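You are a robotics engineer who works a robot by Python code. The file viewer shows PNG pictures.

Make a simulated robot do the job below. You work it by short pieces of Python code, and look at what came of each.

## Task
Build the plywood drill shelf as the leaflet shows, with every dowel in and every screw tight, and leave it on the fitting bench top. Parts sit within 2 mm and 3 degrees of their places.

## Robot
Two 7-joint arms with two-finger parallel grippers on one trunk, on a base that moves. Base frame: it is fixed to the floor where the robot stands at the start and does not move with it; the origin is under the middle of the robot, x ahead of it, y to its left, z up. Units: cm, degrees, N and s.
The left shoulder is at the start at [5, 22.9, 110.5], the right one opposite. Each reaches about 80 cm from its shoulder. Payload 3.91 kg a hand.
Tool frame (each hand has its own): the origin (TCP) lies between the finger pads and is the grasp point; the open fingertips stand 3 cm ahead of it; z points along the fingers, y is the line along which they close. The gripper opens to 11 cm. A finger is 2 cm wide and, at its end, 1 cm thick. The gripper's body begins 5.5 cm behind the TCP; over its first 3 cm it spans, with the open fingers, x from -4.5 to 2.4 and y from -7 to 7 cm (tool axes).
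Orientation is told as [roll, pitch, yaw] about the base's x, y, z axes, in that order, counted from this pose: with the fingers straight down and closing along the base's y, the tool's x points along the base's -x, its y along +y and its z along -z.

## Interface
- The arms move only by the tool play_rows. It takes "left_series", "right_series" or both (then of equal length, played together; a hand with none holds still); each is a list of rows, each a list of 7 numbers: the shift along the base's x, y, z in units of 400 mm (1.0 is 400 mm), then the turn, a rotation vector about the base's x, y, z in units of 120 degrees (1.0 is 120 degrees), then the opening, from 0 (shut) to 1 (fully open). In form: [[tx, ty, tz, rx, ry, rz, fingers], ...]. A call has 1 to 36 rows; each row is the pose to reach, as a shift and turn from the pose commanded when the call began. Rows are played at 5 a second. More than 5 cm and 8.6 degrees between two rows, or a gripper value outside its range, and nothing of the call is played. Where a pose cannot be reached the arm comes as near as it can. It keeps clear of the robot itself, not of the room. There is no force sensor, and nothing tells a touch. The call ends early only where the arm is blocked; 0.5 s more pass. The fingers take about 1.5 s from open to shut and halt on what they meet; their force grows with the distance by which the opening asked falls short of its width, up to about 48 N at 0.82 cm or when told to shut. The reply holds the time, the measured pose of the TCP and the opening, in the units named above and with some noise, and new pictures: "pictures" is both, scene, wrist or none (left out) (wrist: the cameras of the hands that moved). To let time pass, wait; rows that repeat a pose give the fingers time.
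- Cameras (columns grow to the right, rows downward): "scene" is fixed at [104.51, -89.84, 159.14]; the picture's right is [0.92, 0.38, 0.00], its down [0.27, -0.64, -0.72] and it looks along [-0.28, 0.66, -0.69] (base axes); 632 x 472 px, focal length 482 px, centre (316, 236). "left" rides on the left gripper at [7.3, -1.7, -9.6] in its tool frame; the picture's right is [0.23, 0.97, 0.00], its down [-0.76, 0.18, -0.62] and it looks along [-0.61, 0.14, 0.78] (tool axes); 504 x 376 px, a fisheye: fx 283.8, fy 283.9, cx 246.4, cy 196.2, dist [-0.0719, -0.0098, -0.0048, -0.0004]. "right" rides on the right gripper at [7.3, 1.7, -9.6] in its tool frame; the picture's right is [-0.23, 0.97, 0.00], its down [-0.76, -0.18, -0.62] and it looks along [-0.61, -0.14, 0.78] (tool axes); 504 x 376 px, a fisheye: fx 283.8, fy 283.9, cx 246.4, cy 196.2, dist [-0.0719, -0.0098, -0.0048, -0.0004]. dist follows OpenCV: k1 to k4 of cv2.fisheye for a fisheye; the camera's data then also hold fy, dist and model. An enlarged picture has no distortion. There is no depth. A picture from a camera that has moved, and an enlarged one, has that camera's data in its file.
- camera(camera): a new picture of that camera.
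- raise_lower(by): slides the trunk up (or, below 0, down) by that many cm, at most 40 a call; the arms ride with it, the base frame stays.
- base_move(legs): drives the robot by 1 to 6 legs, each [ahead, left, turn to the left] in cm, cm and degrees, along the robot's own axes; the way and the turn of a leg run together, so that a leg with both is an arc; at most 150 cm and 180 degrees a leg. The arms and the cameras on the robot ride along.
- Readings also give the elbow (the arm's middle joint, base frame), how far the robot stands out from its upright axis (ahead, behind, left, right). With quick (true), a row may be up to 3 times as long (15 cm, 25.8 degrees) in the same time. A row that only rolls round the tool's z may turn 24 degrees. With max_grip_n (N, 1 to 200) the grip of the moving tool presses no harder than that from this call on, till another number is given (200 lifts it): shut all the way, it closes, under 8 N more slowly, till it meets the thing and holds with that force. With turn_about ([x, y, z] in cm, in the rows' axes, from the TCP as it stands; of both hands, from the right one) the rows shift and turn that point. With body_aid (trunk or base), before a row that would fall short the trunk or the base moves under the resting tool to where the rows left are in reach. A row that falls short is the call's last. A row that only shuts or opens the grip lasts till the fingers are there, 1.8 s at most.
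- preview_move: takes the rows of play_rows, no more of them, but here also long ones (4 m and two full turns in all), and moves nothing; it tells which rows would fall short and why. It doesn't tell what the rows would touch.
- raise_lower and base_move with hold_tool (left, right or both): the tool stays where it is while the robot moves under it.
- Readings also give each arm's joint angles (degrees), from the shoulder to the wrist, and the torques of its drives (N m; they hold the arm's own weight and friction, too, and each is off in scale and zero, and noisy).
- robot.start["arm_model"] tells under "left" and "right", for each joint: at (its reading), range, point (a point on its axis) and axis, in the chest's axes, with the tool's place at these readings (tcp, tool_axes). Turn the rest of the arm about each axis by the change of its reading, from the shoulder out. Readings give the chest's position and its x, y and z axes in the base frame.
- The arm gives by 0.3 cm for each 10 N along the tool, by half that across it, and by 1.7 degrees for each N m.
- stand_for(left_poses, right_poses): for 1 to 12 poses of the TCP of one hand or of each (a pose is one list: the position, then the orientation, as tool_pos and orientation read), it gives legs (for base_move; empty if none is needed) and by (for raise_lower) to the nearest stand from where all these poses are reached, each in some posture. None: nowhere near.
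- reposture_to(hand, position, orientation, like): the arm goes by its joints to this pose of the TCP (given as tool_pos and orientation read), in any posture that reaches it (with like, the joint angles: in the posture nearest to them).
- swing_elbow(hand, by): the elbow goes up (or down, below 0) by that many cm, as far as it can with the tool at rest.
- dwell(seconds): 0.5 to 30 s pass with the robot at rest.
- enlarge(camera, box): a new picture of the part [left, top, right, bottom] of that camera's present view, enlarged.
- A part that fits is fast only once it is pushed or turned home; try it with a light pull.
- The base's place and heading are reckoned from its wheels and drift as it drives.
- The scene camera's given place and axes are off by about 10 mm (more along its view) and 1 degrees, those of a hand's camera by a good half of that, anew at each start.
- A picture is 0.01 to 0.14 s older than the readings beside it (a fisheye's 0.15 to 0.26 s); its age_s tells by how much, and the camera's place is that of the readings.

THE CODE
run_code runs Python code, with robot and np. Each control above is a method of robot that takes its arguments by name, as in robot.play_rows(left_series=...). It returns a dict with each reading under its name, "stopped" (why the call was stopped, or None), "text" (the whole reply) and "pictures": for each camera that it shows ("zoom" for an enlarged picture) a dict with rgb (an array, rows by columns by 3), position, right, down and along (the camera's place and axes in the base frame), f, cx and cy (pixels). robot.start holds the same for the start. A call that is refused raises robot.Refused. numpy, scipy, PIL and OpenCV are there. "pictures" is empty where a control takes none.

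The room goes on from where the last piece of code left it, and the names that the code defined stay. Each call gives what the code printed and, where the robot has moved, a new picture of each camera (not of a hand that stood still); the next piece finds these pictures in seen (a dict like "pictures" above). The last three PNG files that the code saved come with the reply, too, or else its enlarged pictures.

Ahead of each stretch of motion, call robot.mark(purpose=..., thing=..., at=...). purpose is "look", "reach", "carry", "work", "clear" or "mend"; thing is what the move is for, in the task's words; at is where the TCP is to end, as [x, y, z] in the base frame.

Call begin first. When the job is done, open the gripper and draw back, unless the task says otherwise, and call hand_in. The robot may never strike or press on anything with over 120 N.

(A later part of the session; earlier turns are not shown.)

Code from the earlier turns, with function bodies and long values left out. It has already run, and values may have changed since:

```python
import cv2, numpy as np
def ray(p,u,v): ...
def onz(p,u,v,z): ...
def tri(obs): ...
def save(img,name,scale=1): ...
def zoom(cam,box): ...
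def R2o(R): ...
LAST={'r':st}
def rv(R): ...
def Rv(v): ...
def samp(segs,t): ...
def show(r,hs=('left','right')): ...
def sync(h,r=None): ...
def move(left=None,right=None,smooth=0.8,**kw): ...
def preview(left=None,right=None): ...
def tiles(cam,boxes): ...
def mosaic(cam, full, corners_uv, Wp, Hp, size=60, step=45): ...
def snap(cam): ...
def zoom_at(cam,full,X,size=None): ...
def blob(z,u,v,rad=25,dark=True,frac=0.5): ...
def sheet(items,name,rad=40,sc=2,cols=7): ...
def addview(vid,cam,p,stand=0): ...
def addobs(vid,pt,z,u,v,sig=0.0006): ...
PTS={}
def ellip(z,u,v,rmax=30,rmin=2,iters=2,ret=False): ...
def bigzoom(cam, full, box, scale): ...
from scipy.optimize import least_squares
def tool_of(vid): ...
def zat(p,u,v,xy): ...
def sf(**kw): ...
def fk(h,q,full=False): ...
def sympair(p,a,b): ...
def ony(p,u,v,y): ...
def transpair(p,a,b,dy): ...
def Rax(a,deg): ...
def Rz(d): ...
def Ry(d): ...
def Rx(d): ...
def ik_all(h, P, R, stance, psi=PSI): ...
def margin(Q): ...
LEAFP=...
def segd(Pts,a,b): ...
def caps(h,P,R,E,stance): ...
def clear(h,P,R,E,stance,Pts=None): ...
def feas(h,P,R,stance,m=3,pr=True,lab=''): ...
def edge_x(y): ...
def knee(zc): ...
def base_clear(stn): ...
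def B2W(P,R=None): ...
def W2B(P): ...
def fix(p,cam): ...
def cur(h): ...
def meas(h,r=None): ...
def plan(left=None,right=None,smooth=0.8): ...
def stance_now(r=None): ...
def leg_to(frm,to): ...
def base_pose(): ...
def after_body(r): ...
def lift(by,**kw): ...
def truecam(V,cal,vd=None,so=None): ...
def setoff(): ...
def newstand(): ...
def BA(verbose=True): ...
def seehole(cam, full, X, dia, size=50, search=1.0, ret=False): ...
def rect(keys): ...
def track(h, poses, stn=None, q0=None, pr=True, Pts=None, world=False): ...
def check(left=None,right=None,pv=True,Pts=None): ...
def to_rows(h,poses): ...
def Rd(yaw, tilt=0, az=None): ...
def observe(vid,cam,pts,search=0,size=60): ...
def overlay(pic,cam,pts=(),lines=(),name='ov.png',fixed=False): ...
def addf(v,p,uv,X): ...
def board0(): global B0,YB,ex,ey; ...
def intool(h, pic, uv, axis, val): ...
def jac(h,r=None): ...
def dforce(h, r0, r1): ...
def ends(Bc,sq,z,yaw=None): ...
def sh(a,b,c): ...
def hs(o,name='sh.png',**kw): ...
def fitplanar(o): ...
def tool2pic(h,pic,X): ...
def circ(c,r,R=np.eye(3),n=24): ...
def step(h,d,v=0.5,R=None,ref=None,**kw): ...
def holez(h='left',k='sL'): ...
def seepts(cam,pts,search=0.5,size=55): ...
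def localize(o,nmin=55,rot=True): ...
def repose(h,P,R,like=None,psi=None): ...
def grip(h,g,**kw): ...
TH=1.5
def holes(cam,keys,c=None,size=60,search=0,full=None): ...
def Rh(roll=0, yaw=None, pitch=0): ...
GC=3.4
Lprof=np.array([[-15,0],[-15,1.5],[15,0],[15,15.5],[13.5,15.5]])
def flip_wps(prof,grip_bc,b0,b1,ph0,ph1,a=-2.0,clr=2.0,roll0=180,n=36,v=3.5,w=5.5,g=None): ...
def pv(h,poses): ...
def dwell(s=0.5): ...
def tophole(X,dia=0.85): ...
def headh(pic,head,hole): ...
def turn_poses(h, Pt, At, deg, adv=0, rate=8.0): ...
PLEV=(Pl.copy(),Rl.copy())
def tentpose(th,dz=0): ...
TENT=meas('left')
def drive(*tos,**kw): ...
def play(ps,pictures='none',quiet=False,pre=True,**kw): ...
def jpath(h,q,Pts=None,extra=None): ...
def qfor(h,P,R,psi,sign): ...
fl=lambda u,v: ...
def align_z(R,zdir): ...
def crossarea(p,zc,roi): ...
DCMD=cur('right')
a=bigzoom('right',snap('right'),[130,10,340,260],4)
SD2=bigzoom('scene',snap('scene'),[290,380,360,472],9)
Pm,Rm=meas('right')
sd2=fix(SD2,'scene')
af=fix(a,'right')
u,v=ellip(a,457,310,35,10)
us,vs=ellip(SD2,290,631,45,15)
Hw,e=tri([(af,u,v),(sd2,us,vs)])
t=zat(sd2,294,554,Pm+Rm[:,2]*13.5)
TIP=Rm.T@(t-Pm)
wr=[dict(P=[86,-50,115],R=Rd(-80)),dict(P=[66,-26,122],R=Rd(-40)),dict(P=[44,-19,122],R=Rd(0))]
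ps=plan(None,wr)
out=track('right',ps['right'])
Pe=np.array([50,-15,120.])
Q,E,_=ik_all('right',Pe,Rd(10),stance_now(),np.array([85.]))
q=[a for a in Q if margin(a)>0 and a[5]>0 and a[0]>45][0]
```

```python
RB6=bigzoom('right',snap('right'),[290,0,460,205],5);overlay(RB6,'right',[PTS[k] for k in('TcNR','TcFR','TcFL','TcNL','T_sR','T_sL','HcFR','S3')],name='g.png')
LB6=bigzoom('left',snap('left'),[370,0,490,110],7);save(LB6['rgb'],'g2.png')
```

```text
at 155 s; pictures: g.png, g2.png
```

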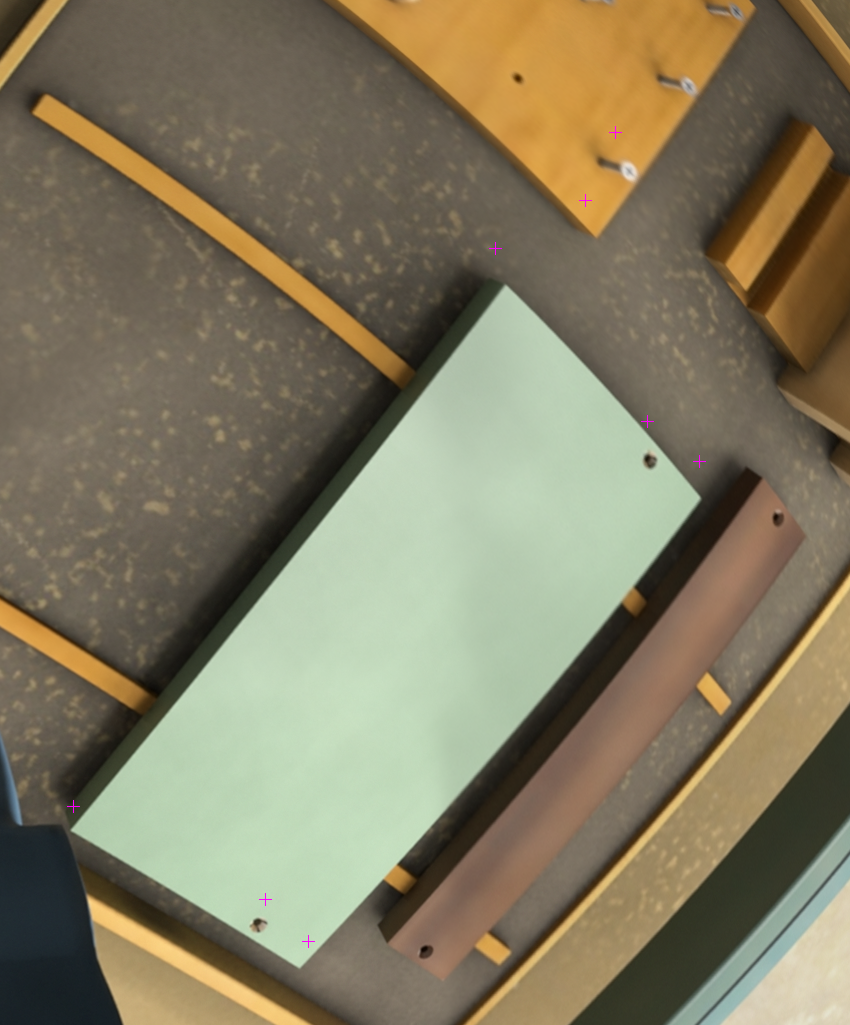

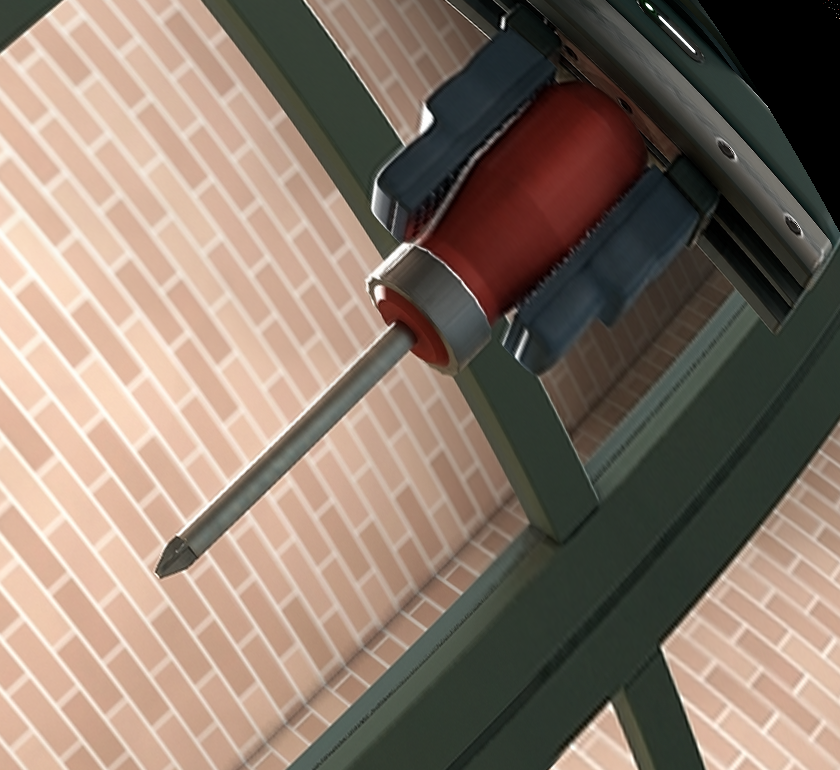

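```python
def locpix(pic,cam,d,rot=True):
    q=fix(pic,cam);localize([dict(n=72,W=np.array(PTS[k] if isinstance(k,str) else k),X=onz(q,*uv,(PTS[k] if isinstance(k,str) else k)[2])) for k,uv in d.items()],rot=rot)
locpix(RB6,'right',dict(TcNR=(71,830),TcFR=(299,968),TcFL=(701,498),TcNL=(506,285),T_sR=(259,926),T_sL=(650,460),HcFR=(597,237),S3=(629,171)))
print(np.round(stance_now(),1))
Pm,Rm=meas('right');t=zat(fix(LB6,'left'),157,575,Pm+Rm@TIP);print('tip from left cam',Rm.T@(t-Pm))
PT,RT=TENT;RT=Rh(360-26.2,yaw=-3.8);print(rv(RT@TENT[1].T))
robot.mark(purpose='reach',thing='left side panel',at=W2B(PT).tolist())
wl=[dict(P=PT-RT[:,2]*11-RT[:,0]*0.3,R=RT,v=3)]
r=move(wl);dwell()
LB7=bigzoom('left',snap('left'),[150,30,330,250],4.5);save(LB7['rgb'],'g.png')
```

```text
stand [0.14 0.31 1.05] dth 1.23 res 0.113
[  7.5   4.4  15.8 122.9]
tip from left cam [-0.01 -0.02 13.94]
[-0.36  0.64  0.31]
left [41.99, 17.95, 88.87] [89.9, 63.7, -95.2] w 4.45 err [-0.07 -0.09 -0.09] [-0.1   0.05 -0.26] q [51.9, 26.8, -125.3, 108.8, -57.3, -89.3, -35.8]
at 157 s; pictures: scene, left, g.png
```

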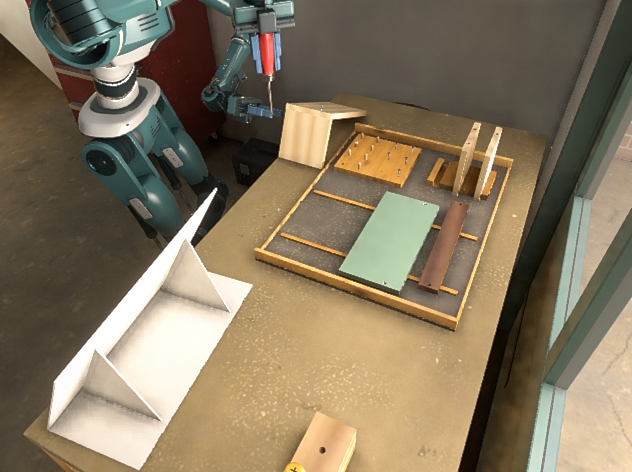

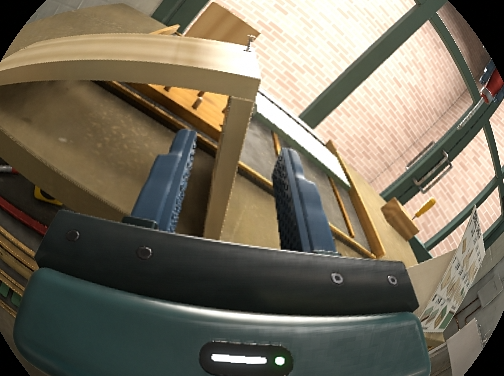

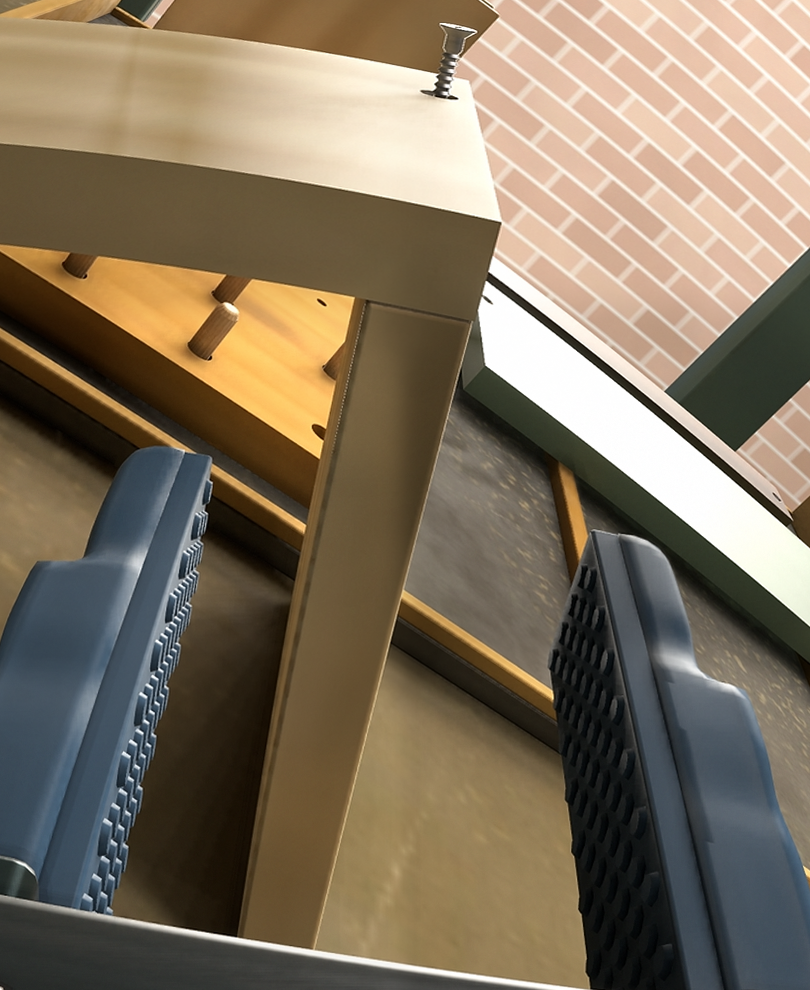

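```python
def fitpose(items,P0,R0_,prior=(1.0,3.0),pr=True):
    # items: (fixed picture, (u,v), model point) or (picture,(u,v),(point, direction)); returns pose P,R of the model
    rays=[ray(p,*uv) for p,uv,m in items]
    def f(x):
        P=P0+x[:3];R=Rv(x[3:])@R0_;r=[]
        for (o,d),(p,uv,m) in zip(rays,items):
            if len(m)==2:
                A=P+R@np.array(m[0],float);D=R@np.array(m[1],float);n=np.cross(d,D);r.append([(A-o)@n/np.linalg.norm(n)/0.02])
            else: r.append(np.cross(P+R@np.array(m,float)-o,d)/0.02)
        return np.concatenate(r+[x[:3]/prior[0],x[3:]/prior[1]])
    s=least_squares(f,np.zeros(6));x=s.x
    if pr: print('fit d',x,'rms mm',round(float(np.sqrt(np.mean(s.fun[:-6]**2))*0.2),2),'sd',np.sqrt(np.diag(np.linalg.inv(s.jac.T@s.jac))))
    return P0+x[:3],Rv(x[3:])@R0_
q=fix(LB7,'left');RL0=RT@Rh(180,yaw=0).T;PL0=PT-RL0@np.array([-2,14.25,GC])
B_=(0,1,0);C_=(0,0,1);A_=(1,0,0)
PLs,RLs=fitpose([(q,(501,221),(-7,15,0)),(q,(472,320),(-7,15,1.5)),(q,(364,300),(-7,13.5,1.5)),(q,(469,80),(7,15,0)),(q,(440,94),(3.5,14.25,0)),(q,(314,948),((-7,15,0),C_)),(q,(243,938),((-7,13.5,0),C_)),(q,(0,143),((-7,0,0),B_)),(q,(0,246),((-7,0,1.5),B_))],PL0,RL0)
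Gt=PLs+RLs@np.array([-2.05,14.25,GC]);Rt=RLs@Rh(180,yaw=0);print(Gt,PT,rv(Rt@RT.T))
r=move([dict(P=Gt-Rt[:,2]*8,R=Rt,v=2),dict(P=Gt,v=2)],smooth=0.3);r0=grip('left',0)
Pl,Rl=cur('left');ax=Rl[:,2]
piv=PLs+RLs@np.array([-2.05,13.5,15.5]);print('pivot',piv)
ang=np.degrees(np.arccos(-RLs[2,2]));print(ang)
robot.mark(purpose='carry',thing='bottom board with left side',at=W2B(PLEV[0]).tolist())
T=[(piv+Rv(ax*t)@(Pl-piv),Rv(ax*t)@Rl) for t in np.linspace(0,ang+1.3,7)[1:]];T[-1]=(T[-1][0]-[0,0,0.25],T[-1][1])
r=move([dict(P=P,R=R,w=4) for P,R in T],smooth=0.5);dwell();print(dforce('left',r0,LAST['r']))
g3=bigzoom('left',snap('left'),[190,10,290,120],6);save(g3['rgb'],'g2.png')
SF=bigzoom('scene',snap('scene'),[262,60,372,172],7);save(SF['rgb'],'g.png')
```

```text
fit d [ 0.33 -0.08 -0.36 -0.14  0.05 -0.32] rms mm 0.21 sd [0.13 0.03 0.03 0.07 0.11 0.11]
[53.24 18.15 88.91] [53.03 18.2  89.23] [-0.14  0.05 -0.32]
left [53.23, 17.06, 88.97] [90.0, 63.6, -95.1] w 4.45 err [-0.01 -0.13  0.06] [-0.06 -0.04  0.07] q [57.8, 19.6, -118.8, 92.8, -48.0, -76.0, -29.9]
left [53.24, 17.09, 88.93] [89.9, 63.8, -95.2] w 1.45 err [ 0.   -0.1   0.02] [ 0.14 -0.01  0.06] q [57.8, 19.6, -118.8, 92.9, -48.1, -76.0, -30.0]
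pivot [52.9  13.46 77.73]
26.34358310375553
left [52.69, 11.54, 89.88] [-84.5, 89.4, 90.5] w 1.45 err [-0.03  0.05  0.32] [-0.7   0.08  0.17] q [60.0, 9.8, -122.2, 91.5, -40.9, -82.6, -59.0]
[ 2.37 -4.32 -3.72  0.43 -0.11  0.5 ]
at 162 s; pictures: scene, left, g2.png, g.png
```

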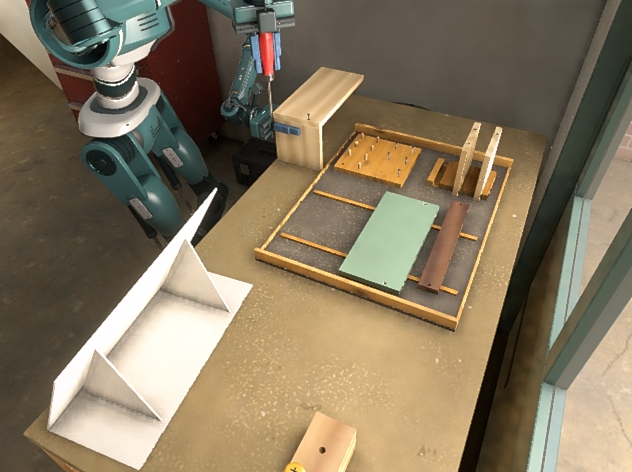

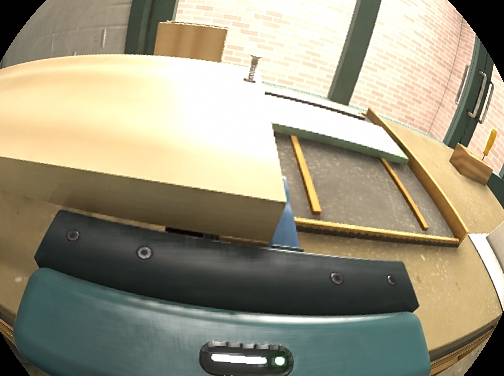

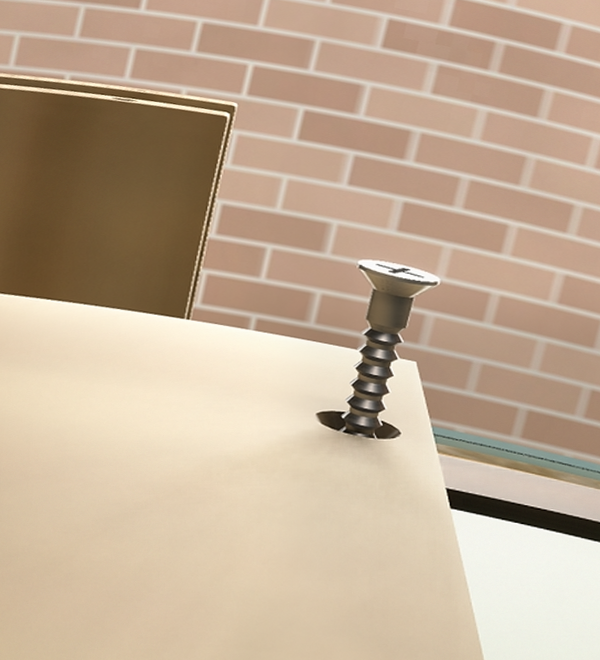

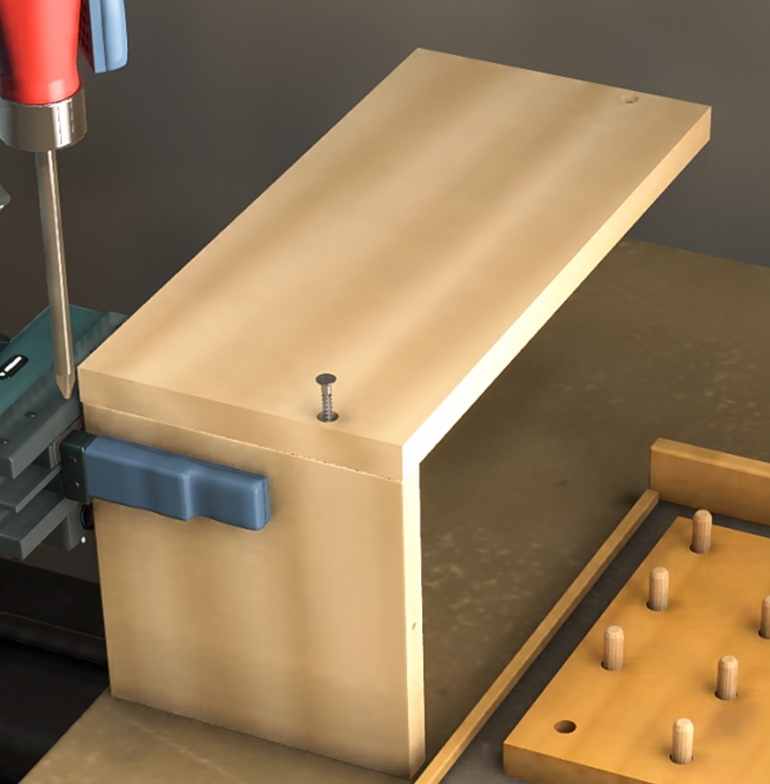

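```python
sf_=fix(SF,'scene');gl=fix(g3,'left')
HD,e=tri([(sf_,325.5,378),(gl,399,272)]);HO,e2=tri([(sf_,328,416),(gl,358,424)]);print(HD,e,HO,e2,(HD-HO)/np.linalg.norm(HD-HO))
TIP=np.array([0.0,-0.05,13.95]);RV=Rd(62)
robot.mark(purpose='reach',thing='screw',at=W2B(HD+[0,0,13.7]).tolist())
Ph=HD+[0,0,1.0]-RV@TIP
wr=[dict(P=[58,6,115],R=Rd(35),w=8),dict(P=Ph+[0,0,2],R=RV,v=2.5,w=8),dict(P=Ph,v=1.2)]
check(None,wr,pv=False);r=move(None,wr);dwell()
g3=bigzoom('left',snap('left'),[205,10,295,100],7);g2=bigzoom('right',snap('right'),[215,55,275,145],7);save(np.hstack([g3['rgb'],g2['rgb']]),'g2.png')
```

```text
[58.21 11.95 95.1 ] [0.00593027916983192, 0.005930279169844744] [58.24 11.98 93.48] [0.002947816167930585, 0.0029478161679247212] [-0.02 -0.02  1.  ]
right n 17 min margin 5.8 min clear 25.0 max jump 7 end q [101.0, 20.0, -95.0, 81.0, -79.0, 90.0, -166.0] E [ 49.  -16.6 128.5] psi 82.0
right [58.02, 10.91, 109.99] [-0.1, -0.1, 61.0] w 2.65 err [-0.03 -0.02 -0.06] [ 0.04 -0.14  0.05] q [102.9, 20.0, -97.7, 81.1, -77.7, 88.6, -166.0]
at 166 s; pictures: scene, right, g2.png
```

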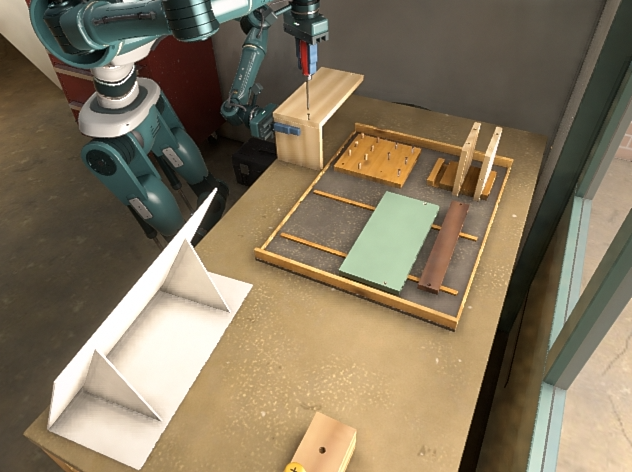

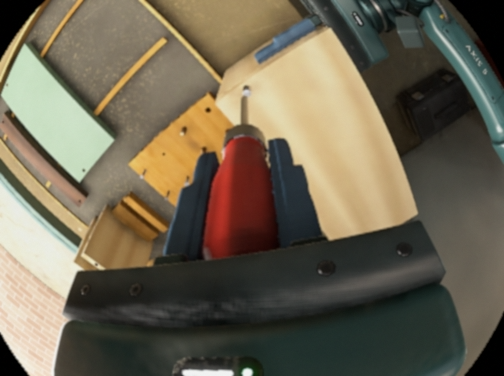

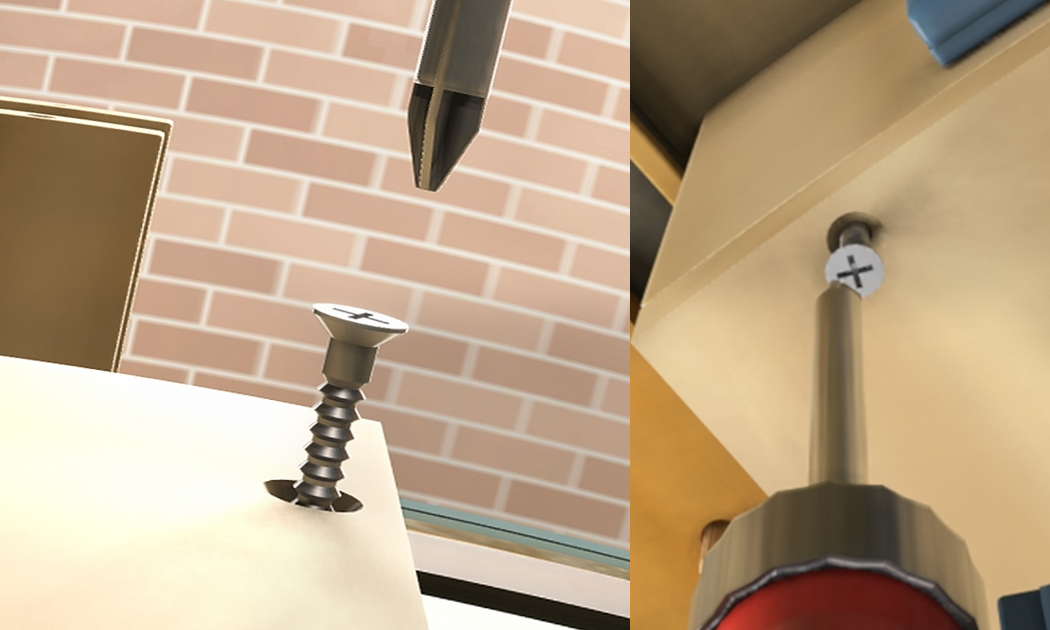

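```python
Pm,Rm=meas('right');gl=fix(g3,'left');gr=fix(g2,'right')
uh=ellip(g2,225,271,45,15);HD2,e=tri([(gl,361,319),(gr,*uh)]);print('head',HD2,e,'tool',Rm.T@(HD2-Pm))
tw=zat(gl,427,188,Pm+Rm@TIP);hw=zat(gl,361,319,HD2);print('left view: tip-head',tw-hw,'tip in tool',Rm.T@(tw-Pm))
hz=TIP[2]+(tw-hw)[2];ht=intool('right',g2,uh,2,hz);print('right view: head in tool',ht,'shaft',intool('right',g2,(209,308),2,TIP[2]-0.75),intool('right',g2,(208,480),2,6.8),'tip-head',Rm@(TIP-ht))
def crossang(p,z,a,b): return np.degrees(np.arctan2(*(onz(p,*b,z)-onz(p,*a,z))[1::-1]))%90
print('screw cross',crossang(gr,HD2[2],(207,275),(243,267)),crossang(gr,HD2[2],(221,256),(228,287)),'tool yaw',R2o(Rm)[2]%90)
```

```text
head [57.84 12.05 95.16] [0.04325439761738709, 0.043254397617382624] tool [ 0.11  0.33 14.86]
left view: tip-head [ 0.35 -0.3   1.17] tip in tool [ 0.24 -0.13 13.7 ]
right view: head in tool [ 0.05  0.14 15.12] shaft [ 0.2  -0.02 13.2 ] [0.6  0.09 6.8 ] tip-head [ 0.19 -0.05  1.18]
screw cross 62.32844134198001 60.31451878756305 tool yaw 61.84913193555122
at 166 s; pictures: none, as the robot has not moved
```

```python
robot.mark(purpose='work',thing='screw',at=W2B(HD+[0,0,12.1]).tolist())
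r0=step('right',[-0.055,0.25,-0.85],v=0.5);dwell()
a=bigzoom('left',snap('left'),[215,25,285,100],7)
r=step('right',[0,0,-0.95],v=0.3,ref=r0);dwell()
g3=bigzoom('left',snap('left'),[215,25,285,100],7);g2=bigzoom('right',snap('right'),[215,60,275,135],7);save(np.hstack([a['rgb'],g3['rgb'],g2['rgb']]),'g2.png')
```

```text
right cmd [ 58.11  12.22 109.2 ] meas [ 58.09  12.17 109.17] err [-0.02 -0.05 -0.03] rot [ 0.13 -0.18 -0.15] w 2.65 F 
right cmd [ 58.11  12.22 108.25] meas [ 58.07  12.25 108.65] err [-0.04  0.03  0.4 ] rot [ 0.08 -0.27 -0.15] w 2.64 F [-1.7 -0.9 -6.1]
at 169 s; pictures: scene, right, g2.png
```

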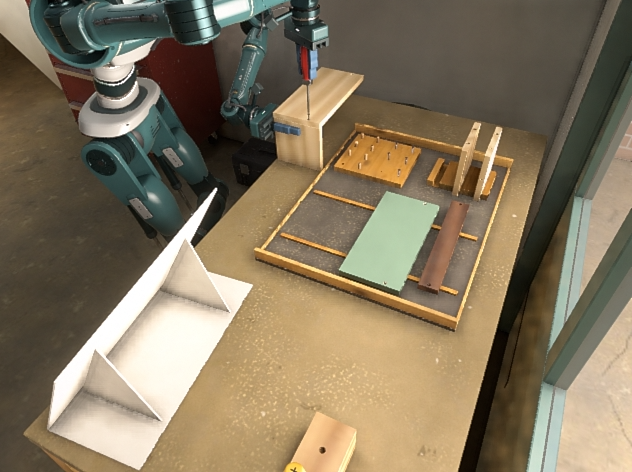

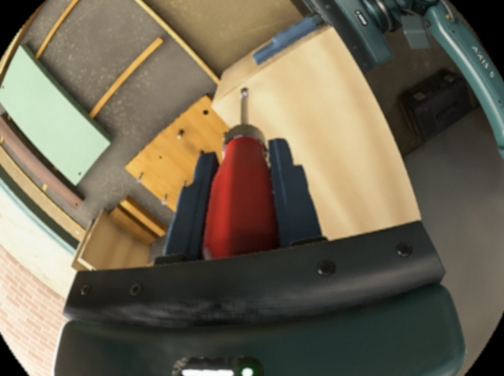

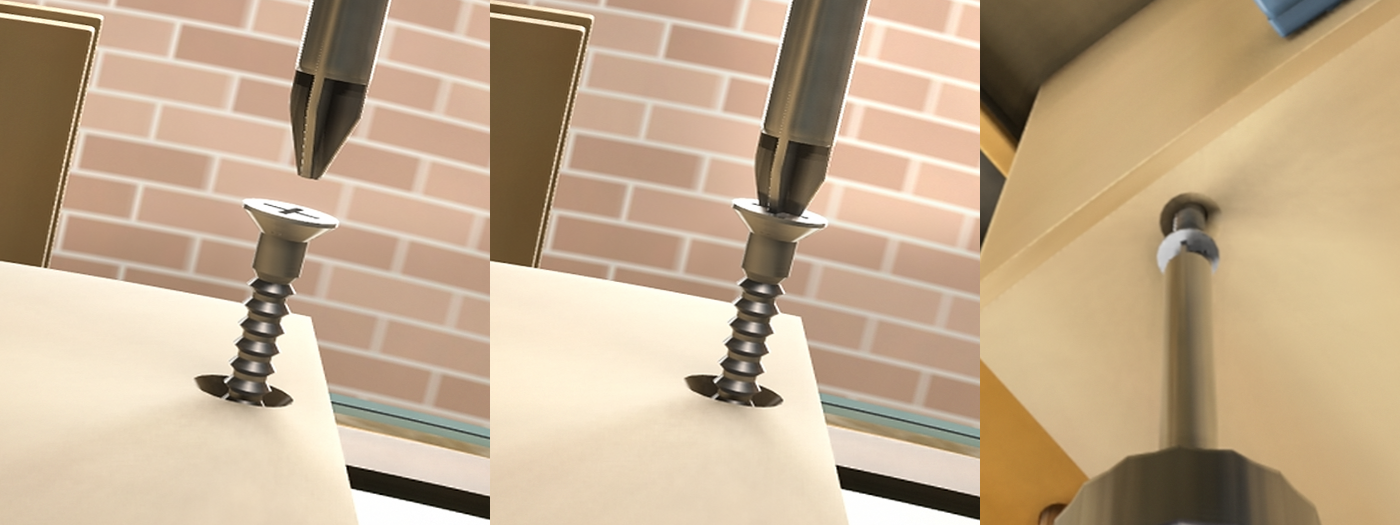

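```python
def stroke(deg,adv=0,rate=22.0,**kw):
    ps=turn_poses('right',np.zeros(3),[0,0,1],deg,adv,rate)
    try: return play({'right':ps},quiet=True,pre=False,**kw)
    except robot.Refused as e:
        print('refused',e);return play({'right':ps},quiet=True,pre=False,quick=True,**kw)
def rep(lab):
    r=LAST['r'];Pm,Rm=meas('right');P,R=cur('right');print(lab,'t',r['time'],'z',round(Pm[2],2),'err',Pm-P,'rot',rv(Rm@R.T),'J7',r['right_joint angles'][6],'T7',r['right_joint torques'][6],'w',r['right_width'])
pics=[g3['rgb']]
stroke(300,0.25);rep('fwd');dwell();pics.append(bigzoom('left',snap('left'),[215,25,285,100],7)['rgb'])
stroke(-300);rep('back');dwell();pics.append(bigzoom('left',snap('left'),[215,25,285,100],7)['rgb'])
save(np.hstack(pics),'g2.png')
```

```text
fwd t 172.7 z 108.41 err [-0.07  0.14  0.41] rot [-0.07  0.31  0.25] J7 125.6 T7 0.14 w 2.64
back t 176.6 z 108.52 err [-0.01  0.06  0.52] rot [-0.01 -0.45 -0.35] J7 -165.3 T7 -0.07 w 2.64
at 177 s; pictures: scene, g2.png
```

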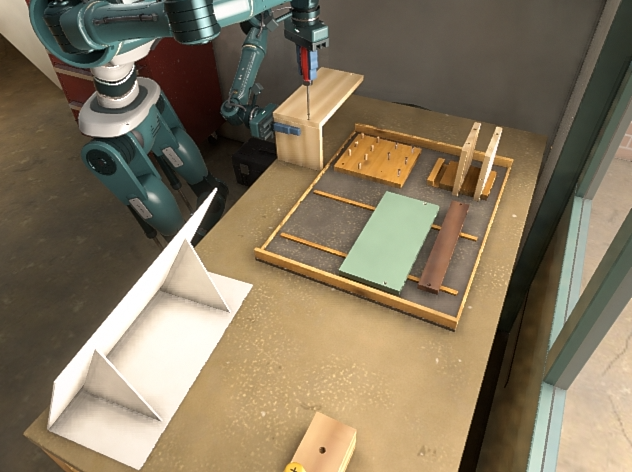

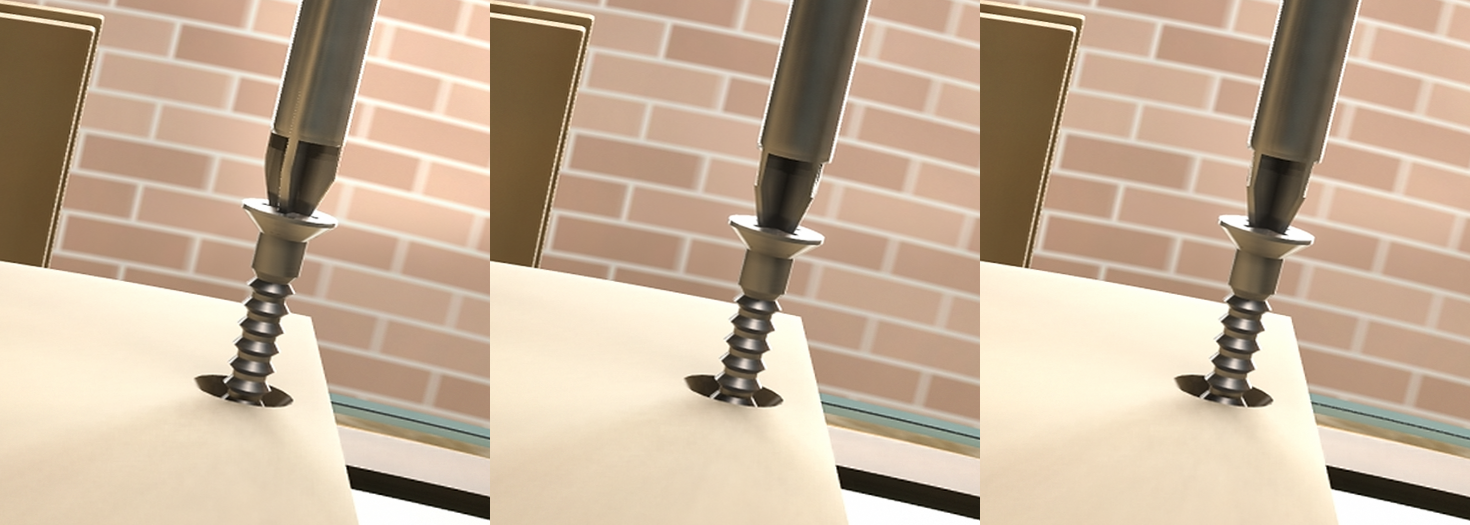

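```python
pics=[]
for i in range(7):
    stroke(320,0.16+(0.08 if i<2 else 0),rate=23);rep('fwd%d'%i)
    if i in(2,6): pics.append(bigzoom('left',snap('left'),[215,35,285,100],7)['rgb'])
    if abs(LAST['r']['right_joint torques'][6])>0.6 or meas('right')[0][2]-cur('right')[0][2]>1.0: break
    stroke(-320,rate=23)
rep('back');pics.append(bigzoom('left',snap('left'),[215,35,285,100],7)['rgb']);save(np.hstack(pics),'g2.png')
```

```text
fwd0 t 180.5 z 108.36 err [-0.19  0.16  0.6 ] rot [-0.12  0.08  0.15] J7 145.4 T7 0.11 w 2.64
fwd1 t 187.3 z 108.15 err [-0.04  0.16  0.63] rot [-0.2  -0.04  0.45] J7 145.7 T7 0.13 w 2.64
fwd2 t 194.1 z 107.95 err [-0.13  0.09  0.59] rot [-0.24  0.15  0.25] J7 145.8 T7 0.14 w 2.64
fwd3 t 201.0 z 107.93 err [-0.18 -0.11  0.73] rot [0.   0.   0.35] J7 146.2 T7 0.19 w 2.64
fwd4 t 207.9 z 107.82 err [-0.09  0.22  0.78] rot [-0.53  0.09  0.75] J7 146.1 T7 0.15 w 2.64
fwd5 t 214.5 z 107.49 err [-0.13  0.01  0.61] rot [-0.24  0.15  0.65] J7 146.5 T7 0.24 w 2.64
fwd6 t 221.4 z 107.38 err [-0.02  0.11  0.66] rot [-0.53  0.09  0.95] J7 146.4 T7 0.34 w 2.65
back t 224.7 z 107.38 err [-0.04  0.08  0.66] rot [-0.37 -0.26 -0.35] J7 -165.2 T7 -0.09 w 2.64
at 225 s; pictures: scene, right, g2.png
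```

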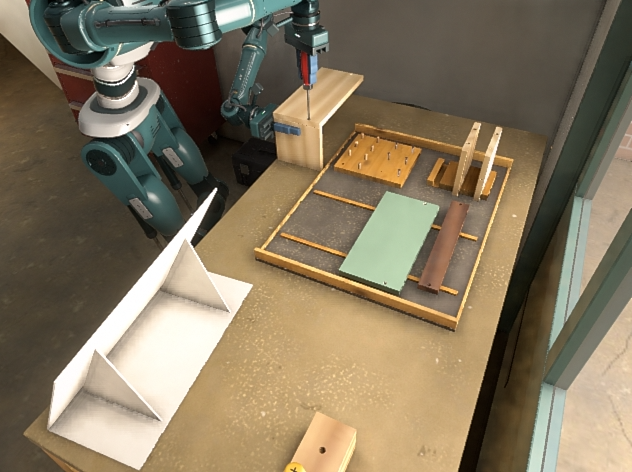

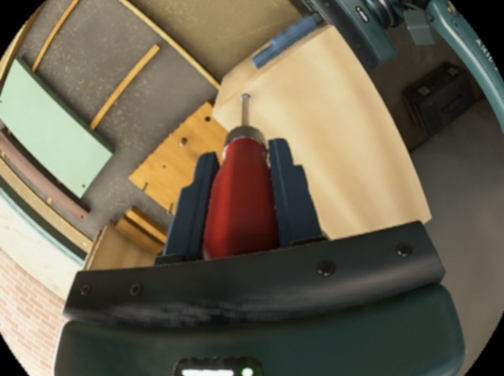

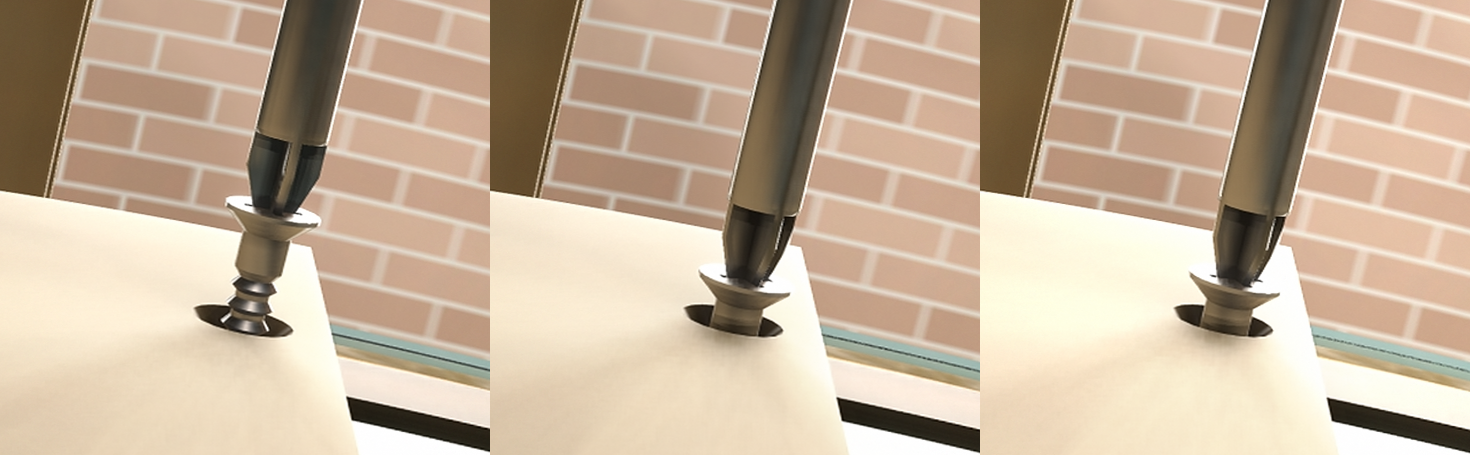

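```python
pics=[]
stroke(320,0.3,rate=23);rep('fwd');stroke(-320,rate=23)
stroke(200,0.15,rate=23);rep('fwd');stroke(120,0.06,rate=20);rep('fwd');dwell();pics.append(bigzoom('left',snap('left'),[222,55,277,100],9)['rgb'])
if LAST['r']['right_joint torques'][6]<0.55:
    stroke(-320,rate=23)
    for i in range(6):
        stroke(50,0.025,rate=15);rep('s%d'%i)
        if i%2: pics.append(bigzoom('left',snap('left'),[222,55,277,100],9)['rgb'])
        if LAST['r']['right_joint torques'][6]>0.55: break
pics.append(bigzoom('left',snap('left'),[222,55,277,100],9)['rgb']);save(np.hstack(pics[-3:]),'g2.png');save(pics[0],'g.png')
```

```text
fwd t 228.2 z 107.19 err [-0.13  0.11  0.77] rot [-0.56 -0.23  0.95] J7 147.4 T7 0.23 w 2.65
fwd t 233.9 z 107.22 err [0.03 0.07 0.95] rot [-0.42  0.02  0.95] J7 31.3 T7 0.36 w 2.65
fwd t 235.6 z 107.04 err [-0.07  0.04  0.83] rot [-0.68 -0.15  0.95] J7 147.5 T7 0.31 w 2.65
s0 t 241.1 z 106.97 err [-0.08  0.09  0.79] rot [-0.49 -0.11  0.75] J7 -116.5 T7 0.3 w 2.65
s1 t 242.5 z 106.94 err [-0.03  0.04  0.78] rot [-0.24  0.18  0.75] J7 -67.3 T7 0.35 w 2.65
s2 t 243.9 z 107.04 err [-0.12 -0.14  0.91] rot [-0.49 -0.32  0.75] J7 -17.0 T7 0.33 w 2.65
s3 t 245.3 z 107.06 err [-0.03  0.12  0.95] rot [ 0.25 -0.58 -0.05] J7 33.0 T7 -0.04 w 2.65
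s4 t 246.7 z 107.06 err [0.02 0.1  0.98] rot [-0.52 -0.83 -0.25] J7 82.0 T7 -0.06 w 2.65
s5 t 248.1 z 106.87 err [-0.13  0.06  0.81] rot [-0.12 -0.19 -0.15] J7 129.8 T7 0.01 w 2.65
at 248 s; pictures: scene, right, left, g2.png, g.png
```

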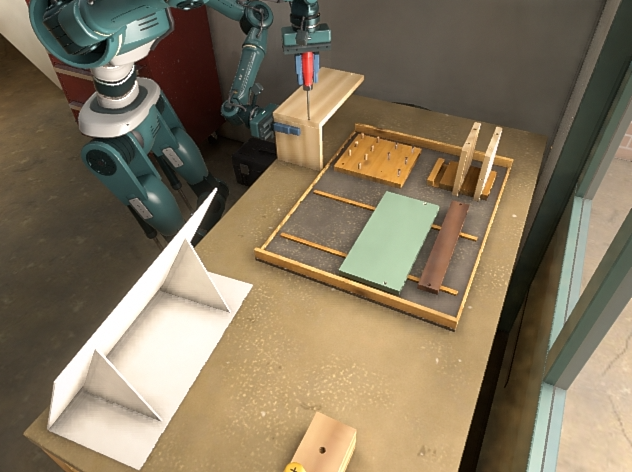

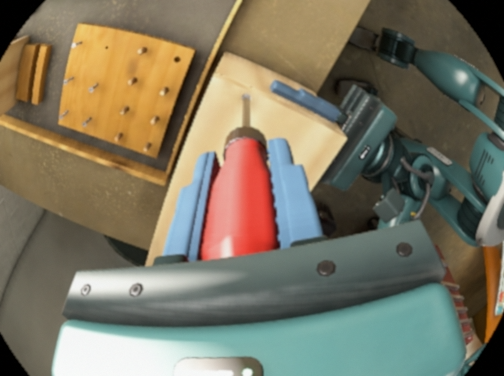

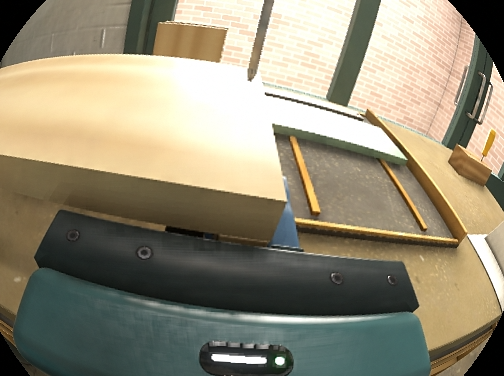

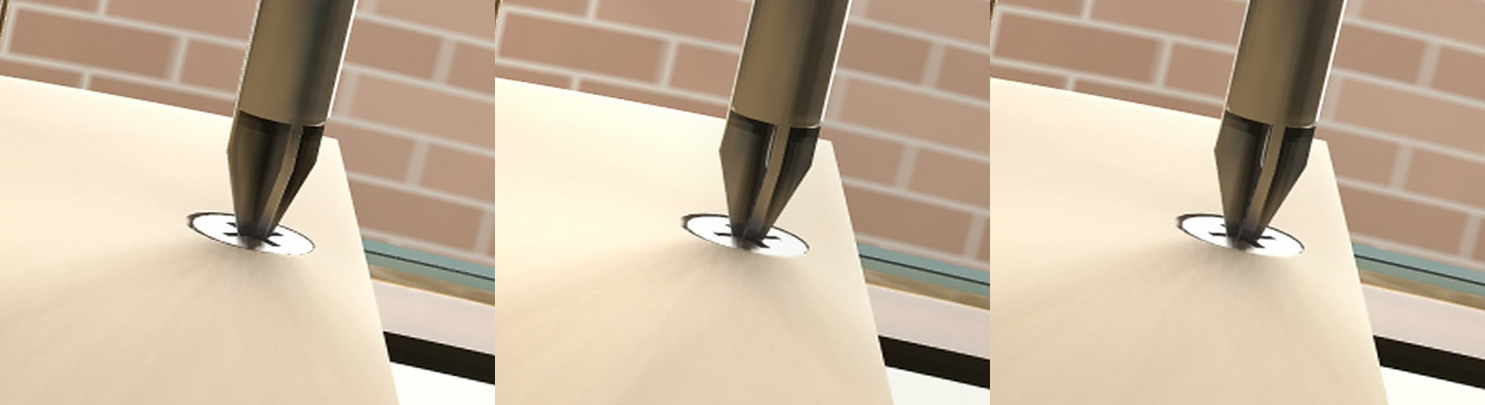

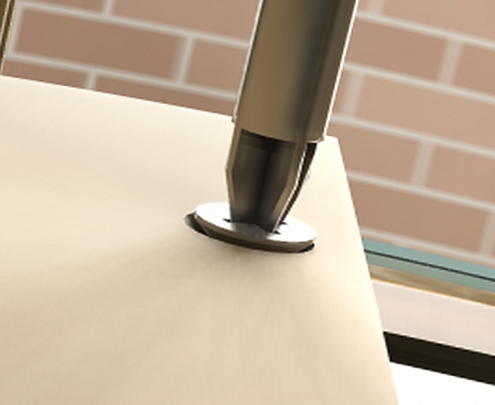

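```python
def lp(): return bigzoom('left',snap('left'),[228,60,272,95],11)['rgb']
pics=[]
stroke(-150,0.0,rate=20);rep('back');dwell();pics.append(lp())
stroke(0.01,0.6,rate=0.005);rep('press');dwell();pics.append(lp())
save(np.hstack(pics),'g2.png')
```

```text
back t 250.3 z 106.87 err [-0.13  0.03  0.81] rot [-0.5  -0.02 -0.45] J7 -16.1 T7 -0.1 w 2.64
press t 251.6 z 106.86 err [-0.12  0.06  1.4 ] rot [-0.4  -0.11 -0.24] J7 -16.5 T7 -0.1 w 2.64
at 252 s; pictures: scene, right, left, g2.png
```

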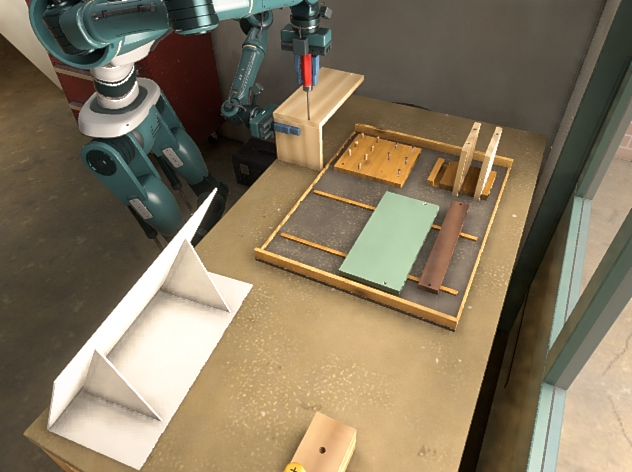

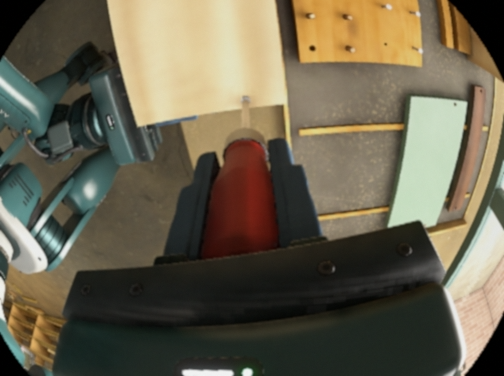

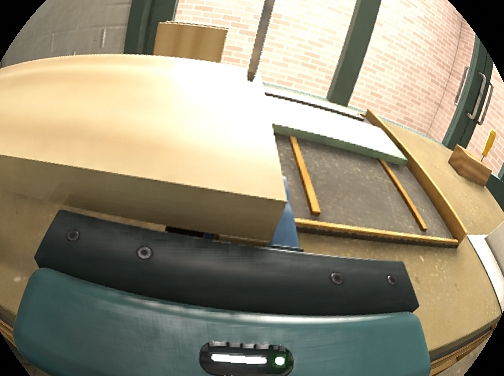

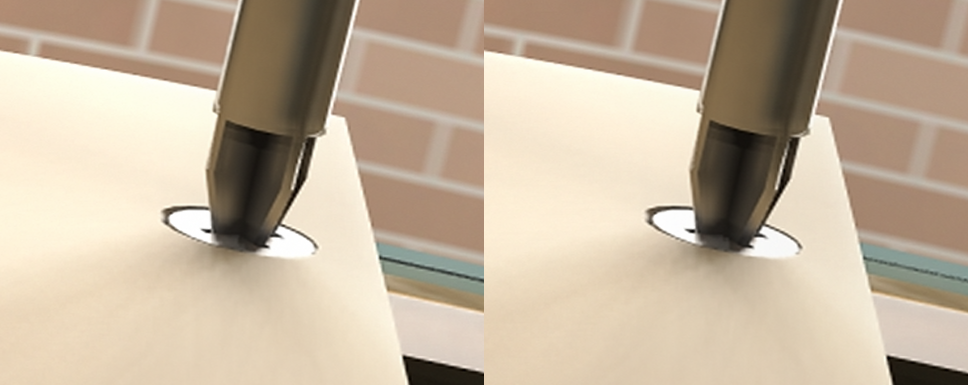

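```python
pics=[]
for i in range(6):
    stroke(8,0,rate=4);rep('s%d'%i);pics.append(lp())
    T7=LAST['r']['right_joint torques'][6]
    if T7>0.62 or (i>1 and T7<0.1): break
while len(pics)<6: pics.append(pics[0]*0)
save(np.vstack([np.hstack(pics[:3]),np.hstack(pics[3:])]),'g2.png')
```

```text
s0 t 253.0 z 106.71 err [-0.04  0.13  1.25] rot [-0.72 -0.12 -0.14] J7 -8.8 T7 -0.01 w 2.64
s1 t 254.1 z 106.71 err [-0.07  0.08  1.25] rot [-0.17 -0.27  1.46] J7 -2.1 T7 0.54 w 2.65
s2 t 255.1 z 106.73 err [-0.2   0.13  1.27] rot [-0.4  -0.49  1.36] J7 6.0 T7 1.15 w 2.68
at 255 s; pictures: scene, right, left, g2.png
```

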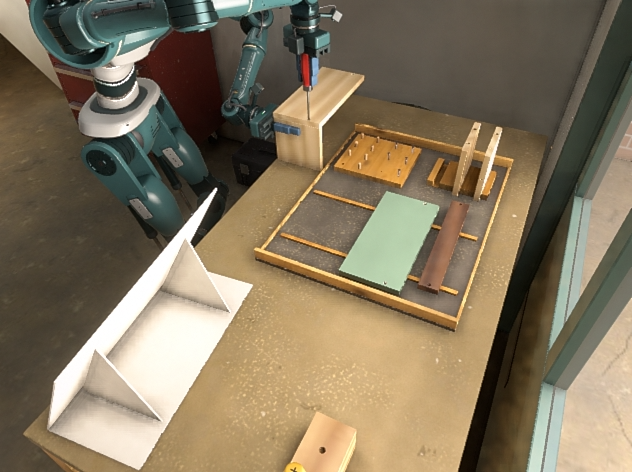

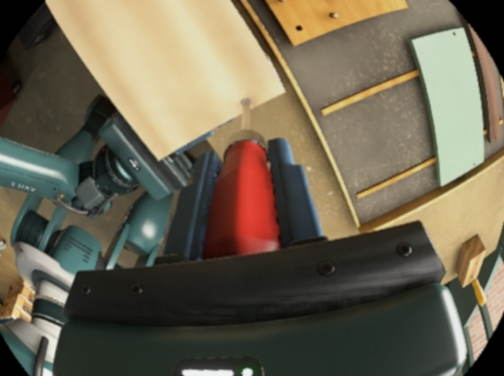

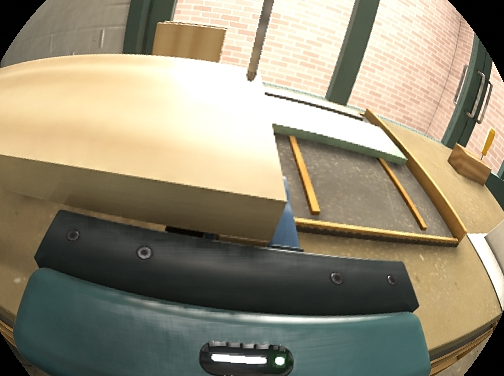

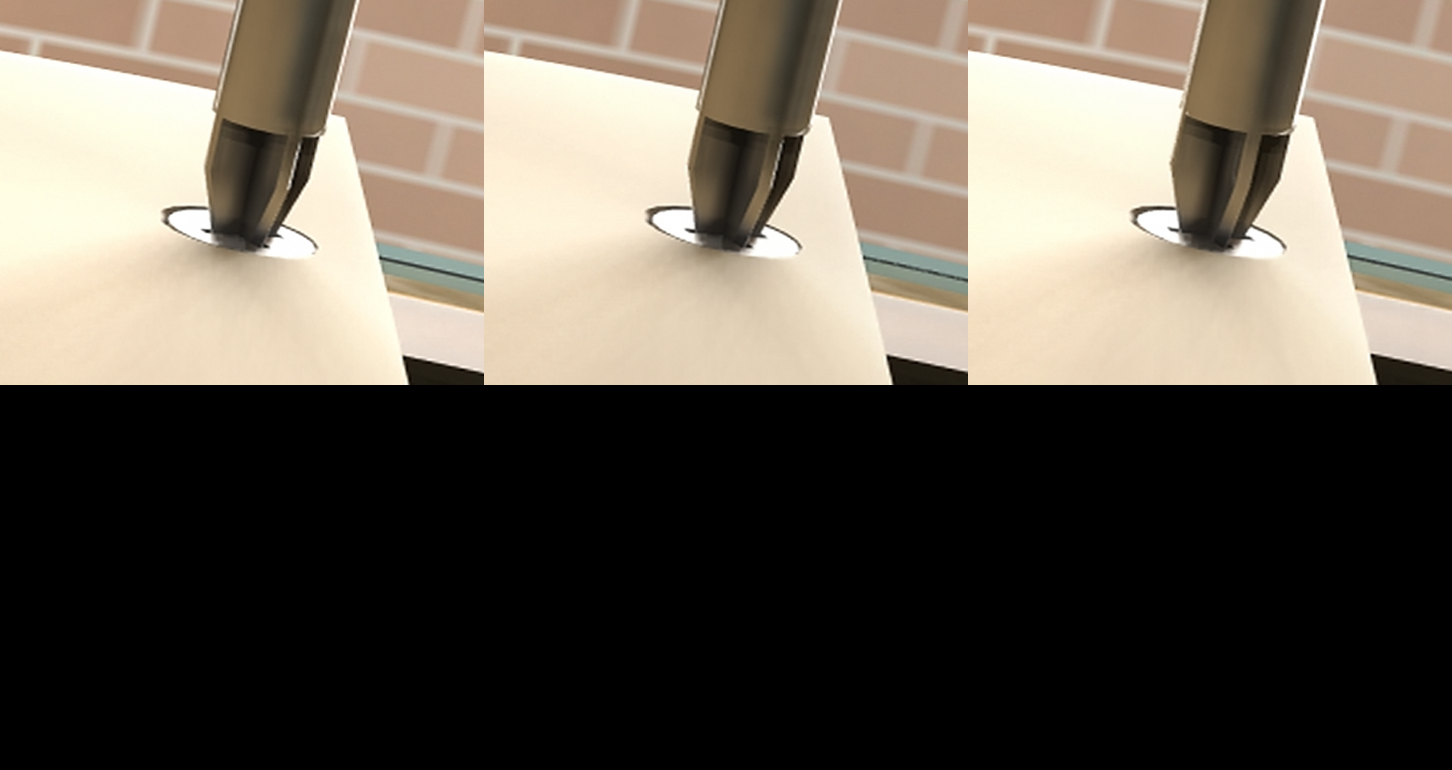

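```python
P,R=cur('right');robot.mark(purpose='clear',thing='screw',at=W2B([54,-10,121]).tolist())
r=move(None,[dict(P=P+[0,0,0.3],R=Rz(8)@R,n=1.5),dict(P=P+[0,0,5],v=2),dict(P=[54,-10,121],R=Rd(-60),v=4)],smooth=0.4)
g3=bigzoom('left',snap('left'),[228,60,272,95],11);save(g3['rgb'],'g2.png')
robot.mark(purpose='carry',thing='bottom board with left side',at=W2B(sh(-2,14.25,GC)).tolist())
GCr=3.55
fw=flip_wps(Lprof,np.array([14.25,GCr]),14.25,14.25,180,0,a=-1.95,clr=2.4,n=60,w=6);fw[0]['v']=1.0
ps=plan(fw,smooth=1.2);print(len(ps['left']));track('left',ps['left'])
r=play(ps);dwell();print(r['left_joint torques'])
zs=zoom('scene',[210,90,350,240])
o=holes('scene',['dMn','dMf','dR'],c=TH+2.0,search=0.7)
```

```text
right [53.37, -10.88, 120.95] [-0.1, -0.2, -61.2] w 2.68 err [-0.11  0.09 -0.05] [-0.22 -0.01 -0.15] q [122.3, 56.7, -98.5, 105.8, -68.0, 103.3, -53.6]
34
left n 34 min margin 23.6 min clear 39.2 max jump 13 end q [20.0, 12.0, -75.0, 78.0, -81.0, -50.0, 112.0] E [15.4 35.3 94.1] psi -142.0
left [52.59, 11.6, 83.83] [59.7, -89.5, -64.5] w 1.51 err [0.07 0.03 0.05] [0.45 0.22 0.03] q [22.7, 12.6, -78.9, 78.2, -78.0, -52.3, 112.0]
[8.73, -2.62, 4.16, 6.56, -0.85, -0.63, 0.59]
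scene dMn 72 [50.1  -1.63 81.33] d [-0.04 -0.03  0.  ]
scene dMf 72 [57.08 -2.12 81.33] d [-0.04 -0.06  0.  ]
scene dR 72 [ 49.26 -16.04  81.33] d [ 0.06 -0.21  0.  ]
at 266 s; pictures: scene, right, left, g2.png
```

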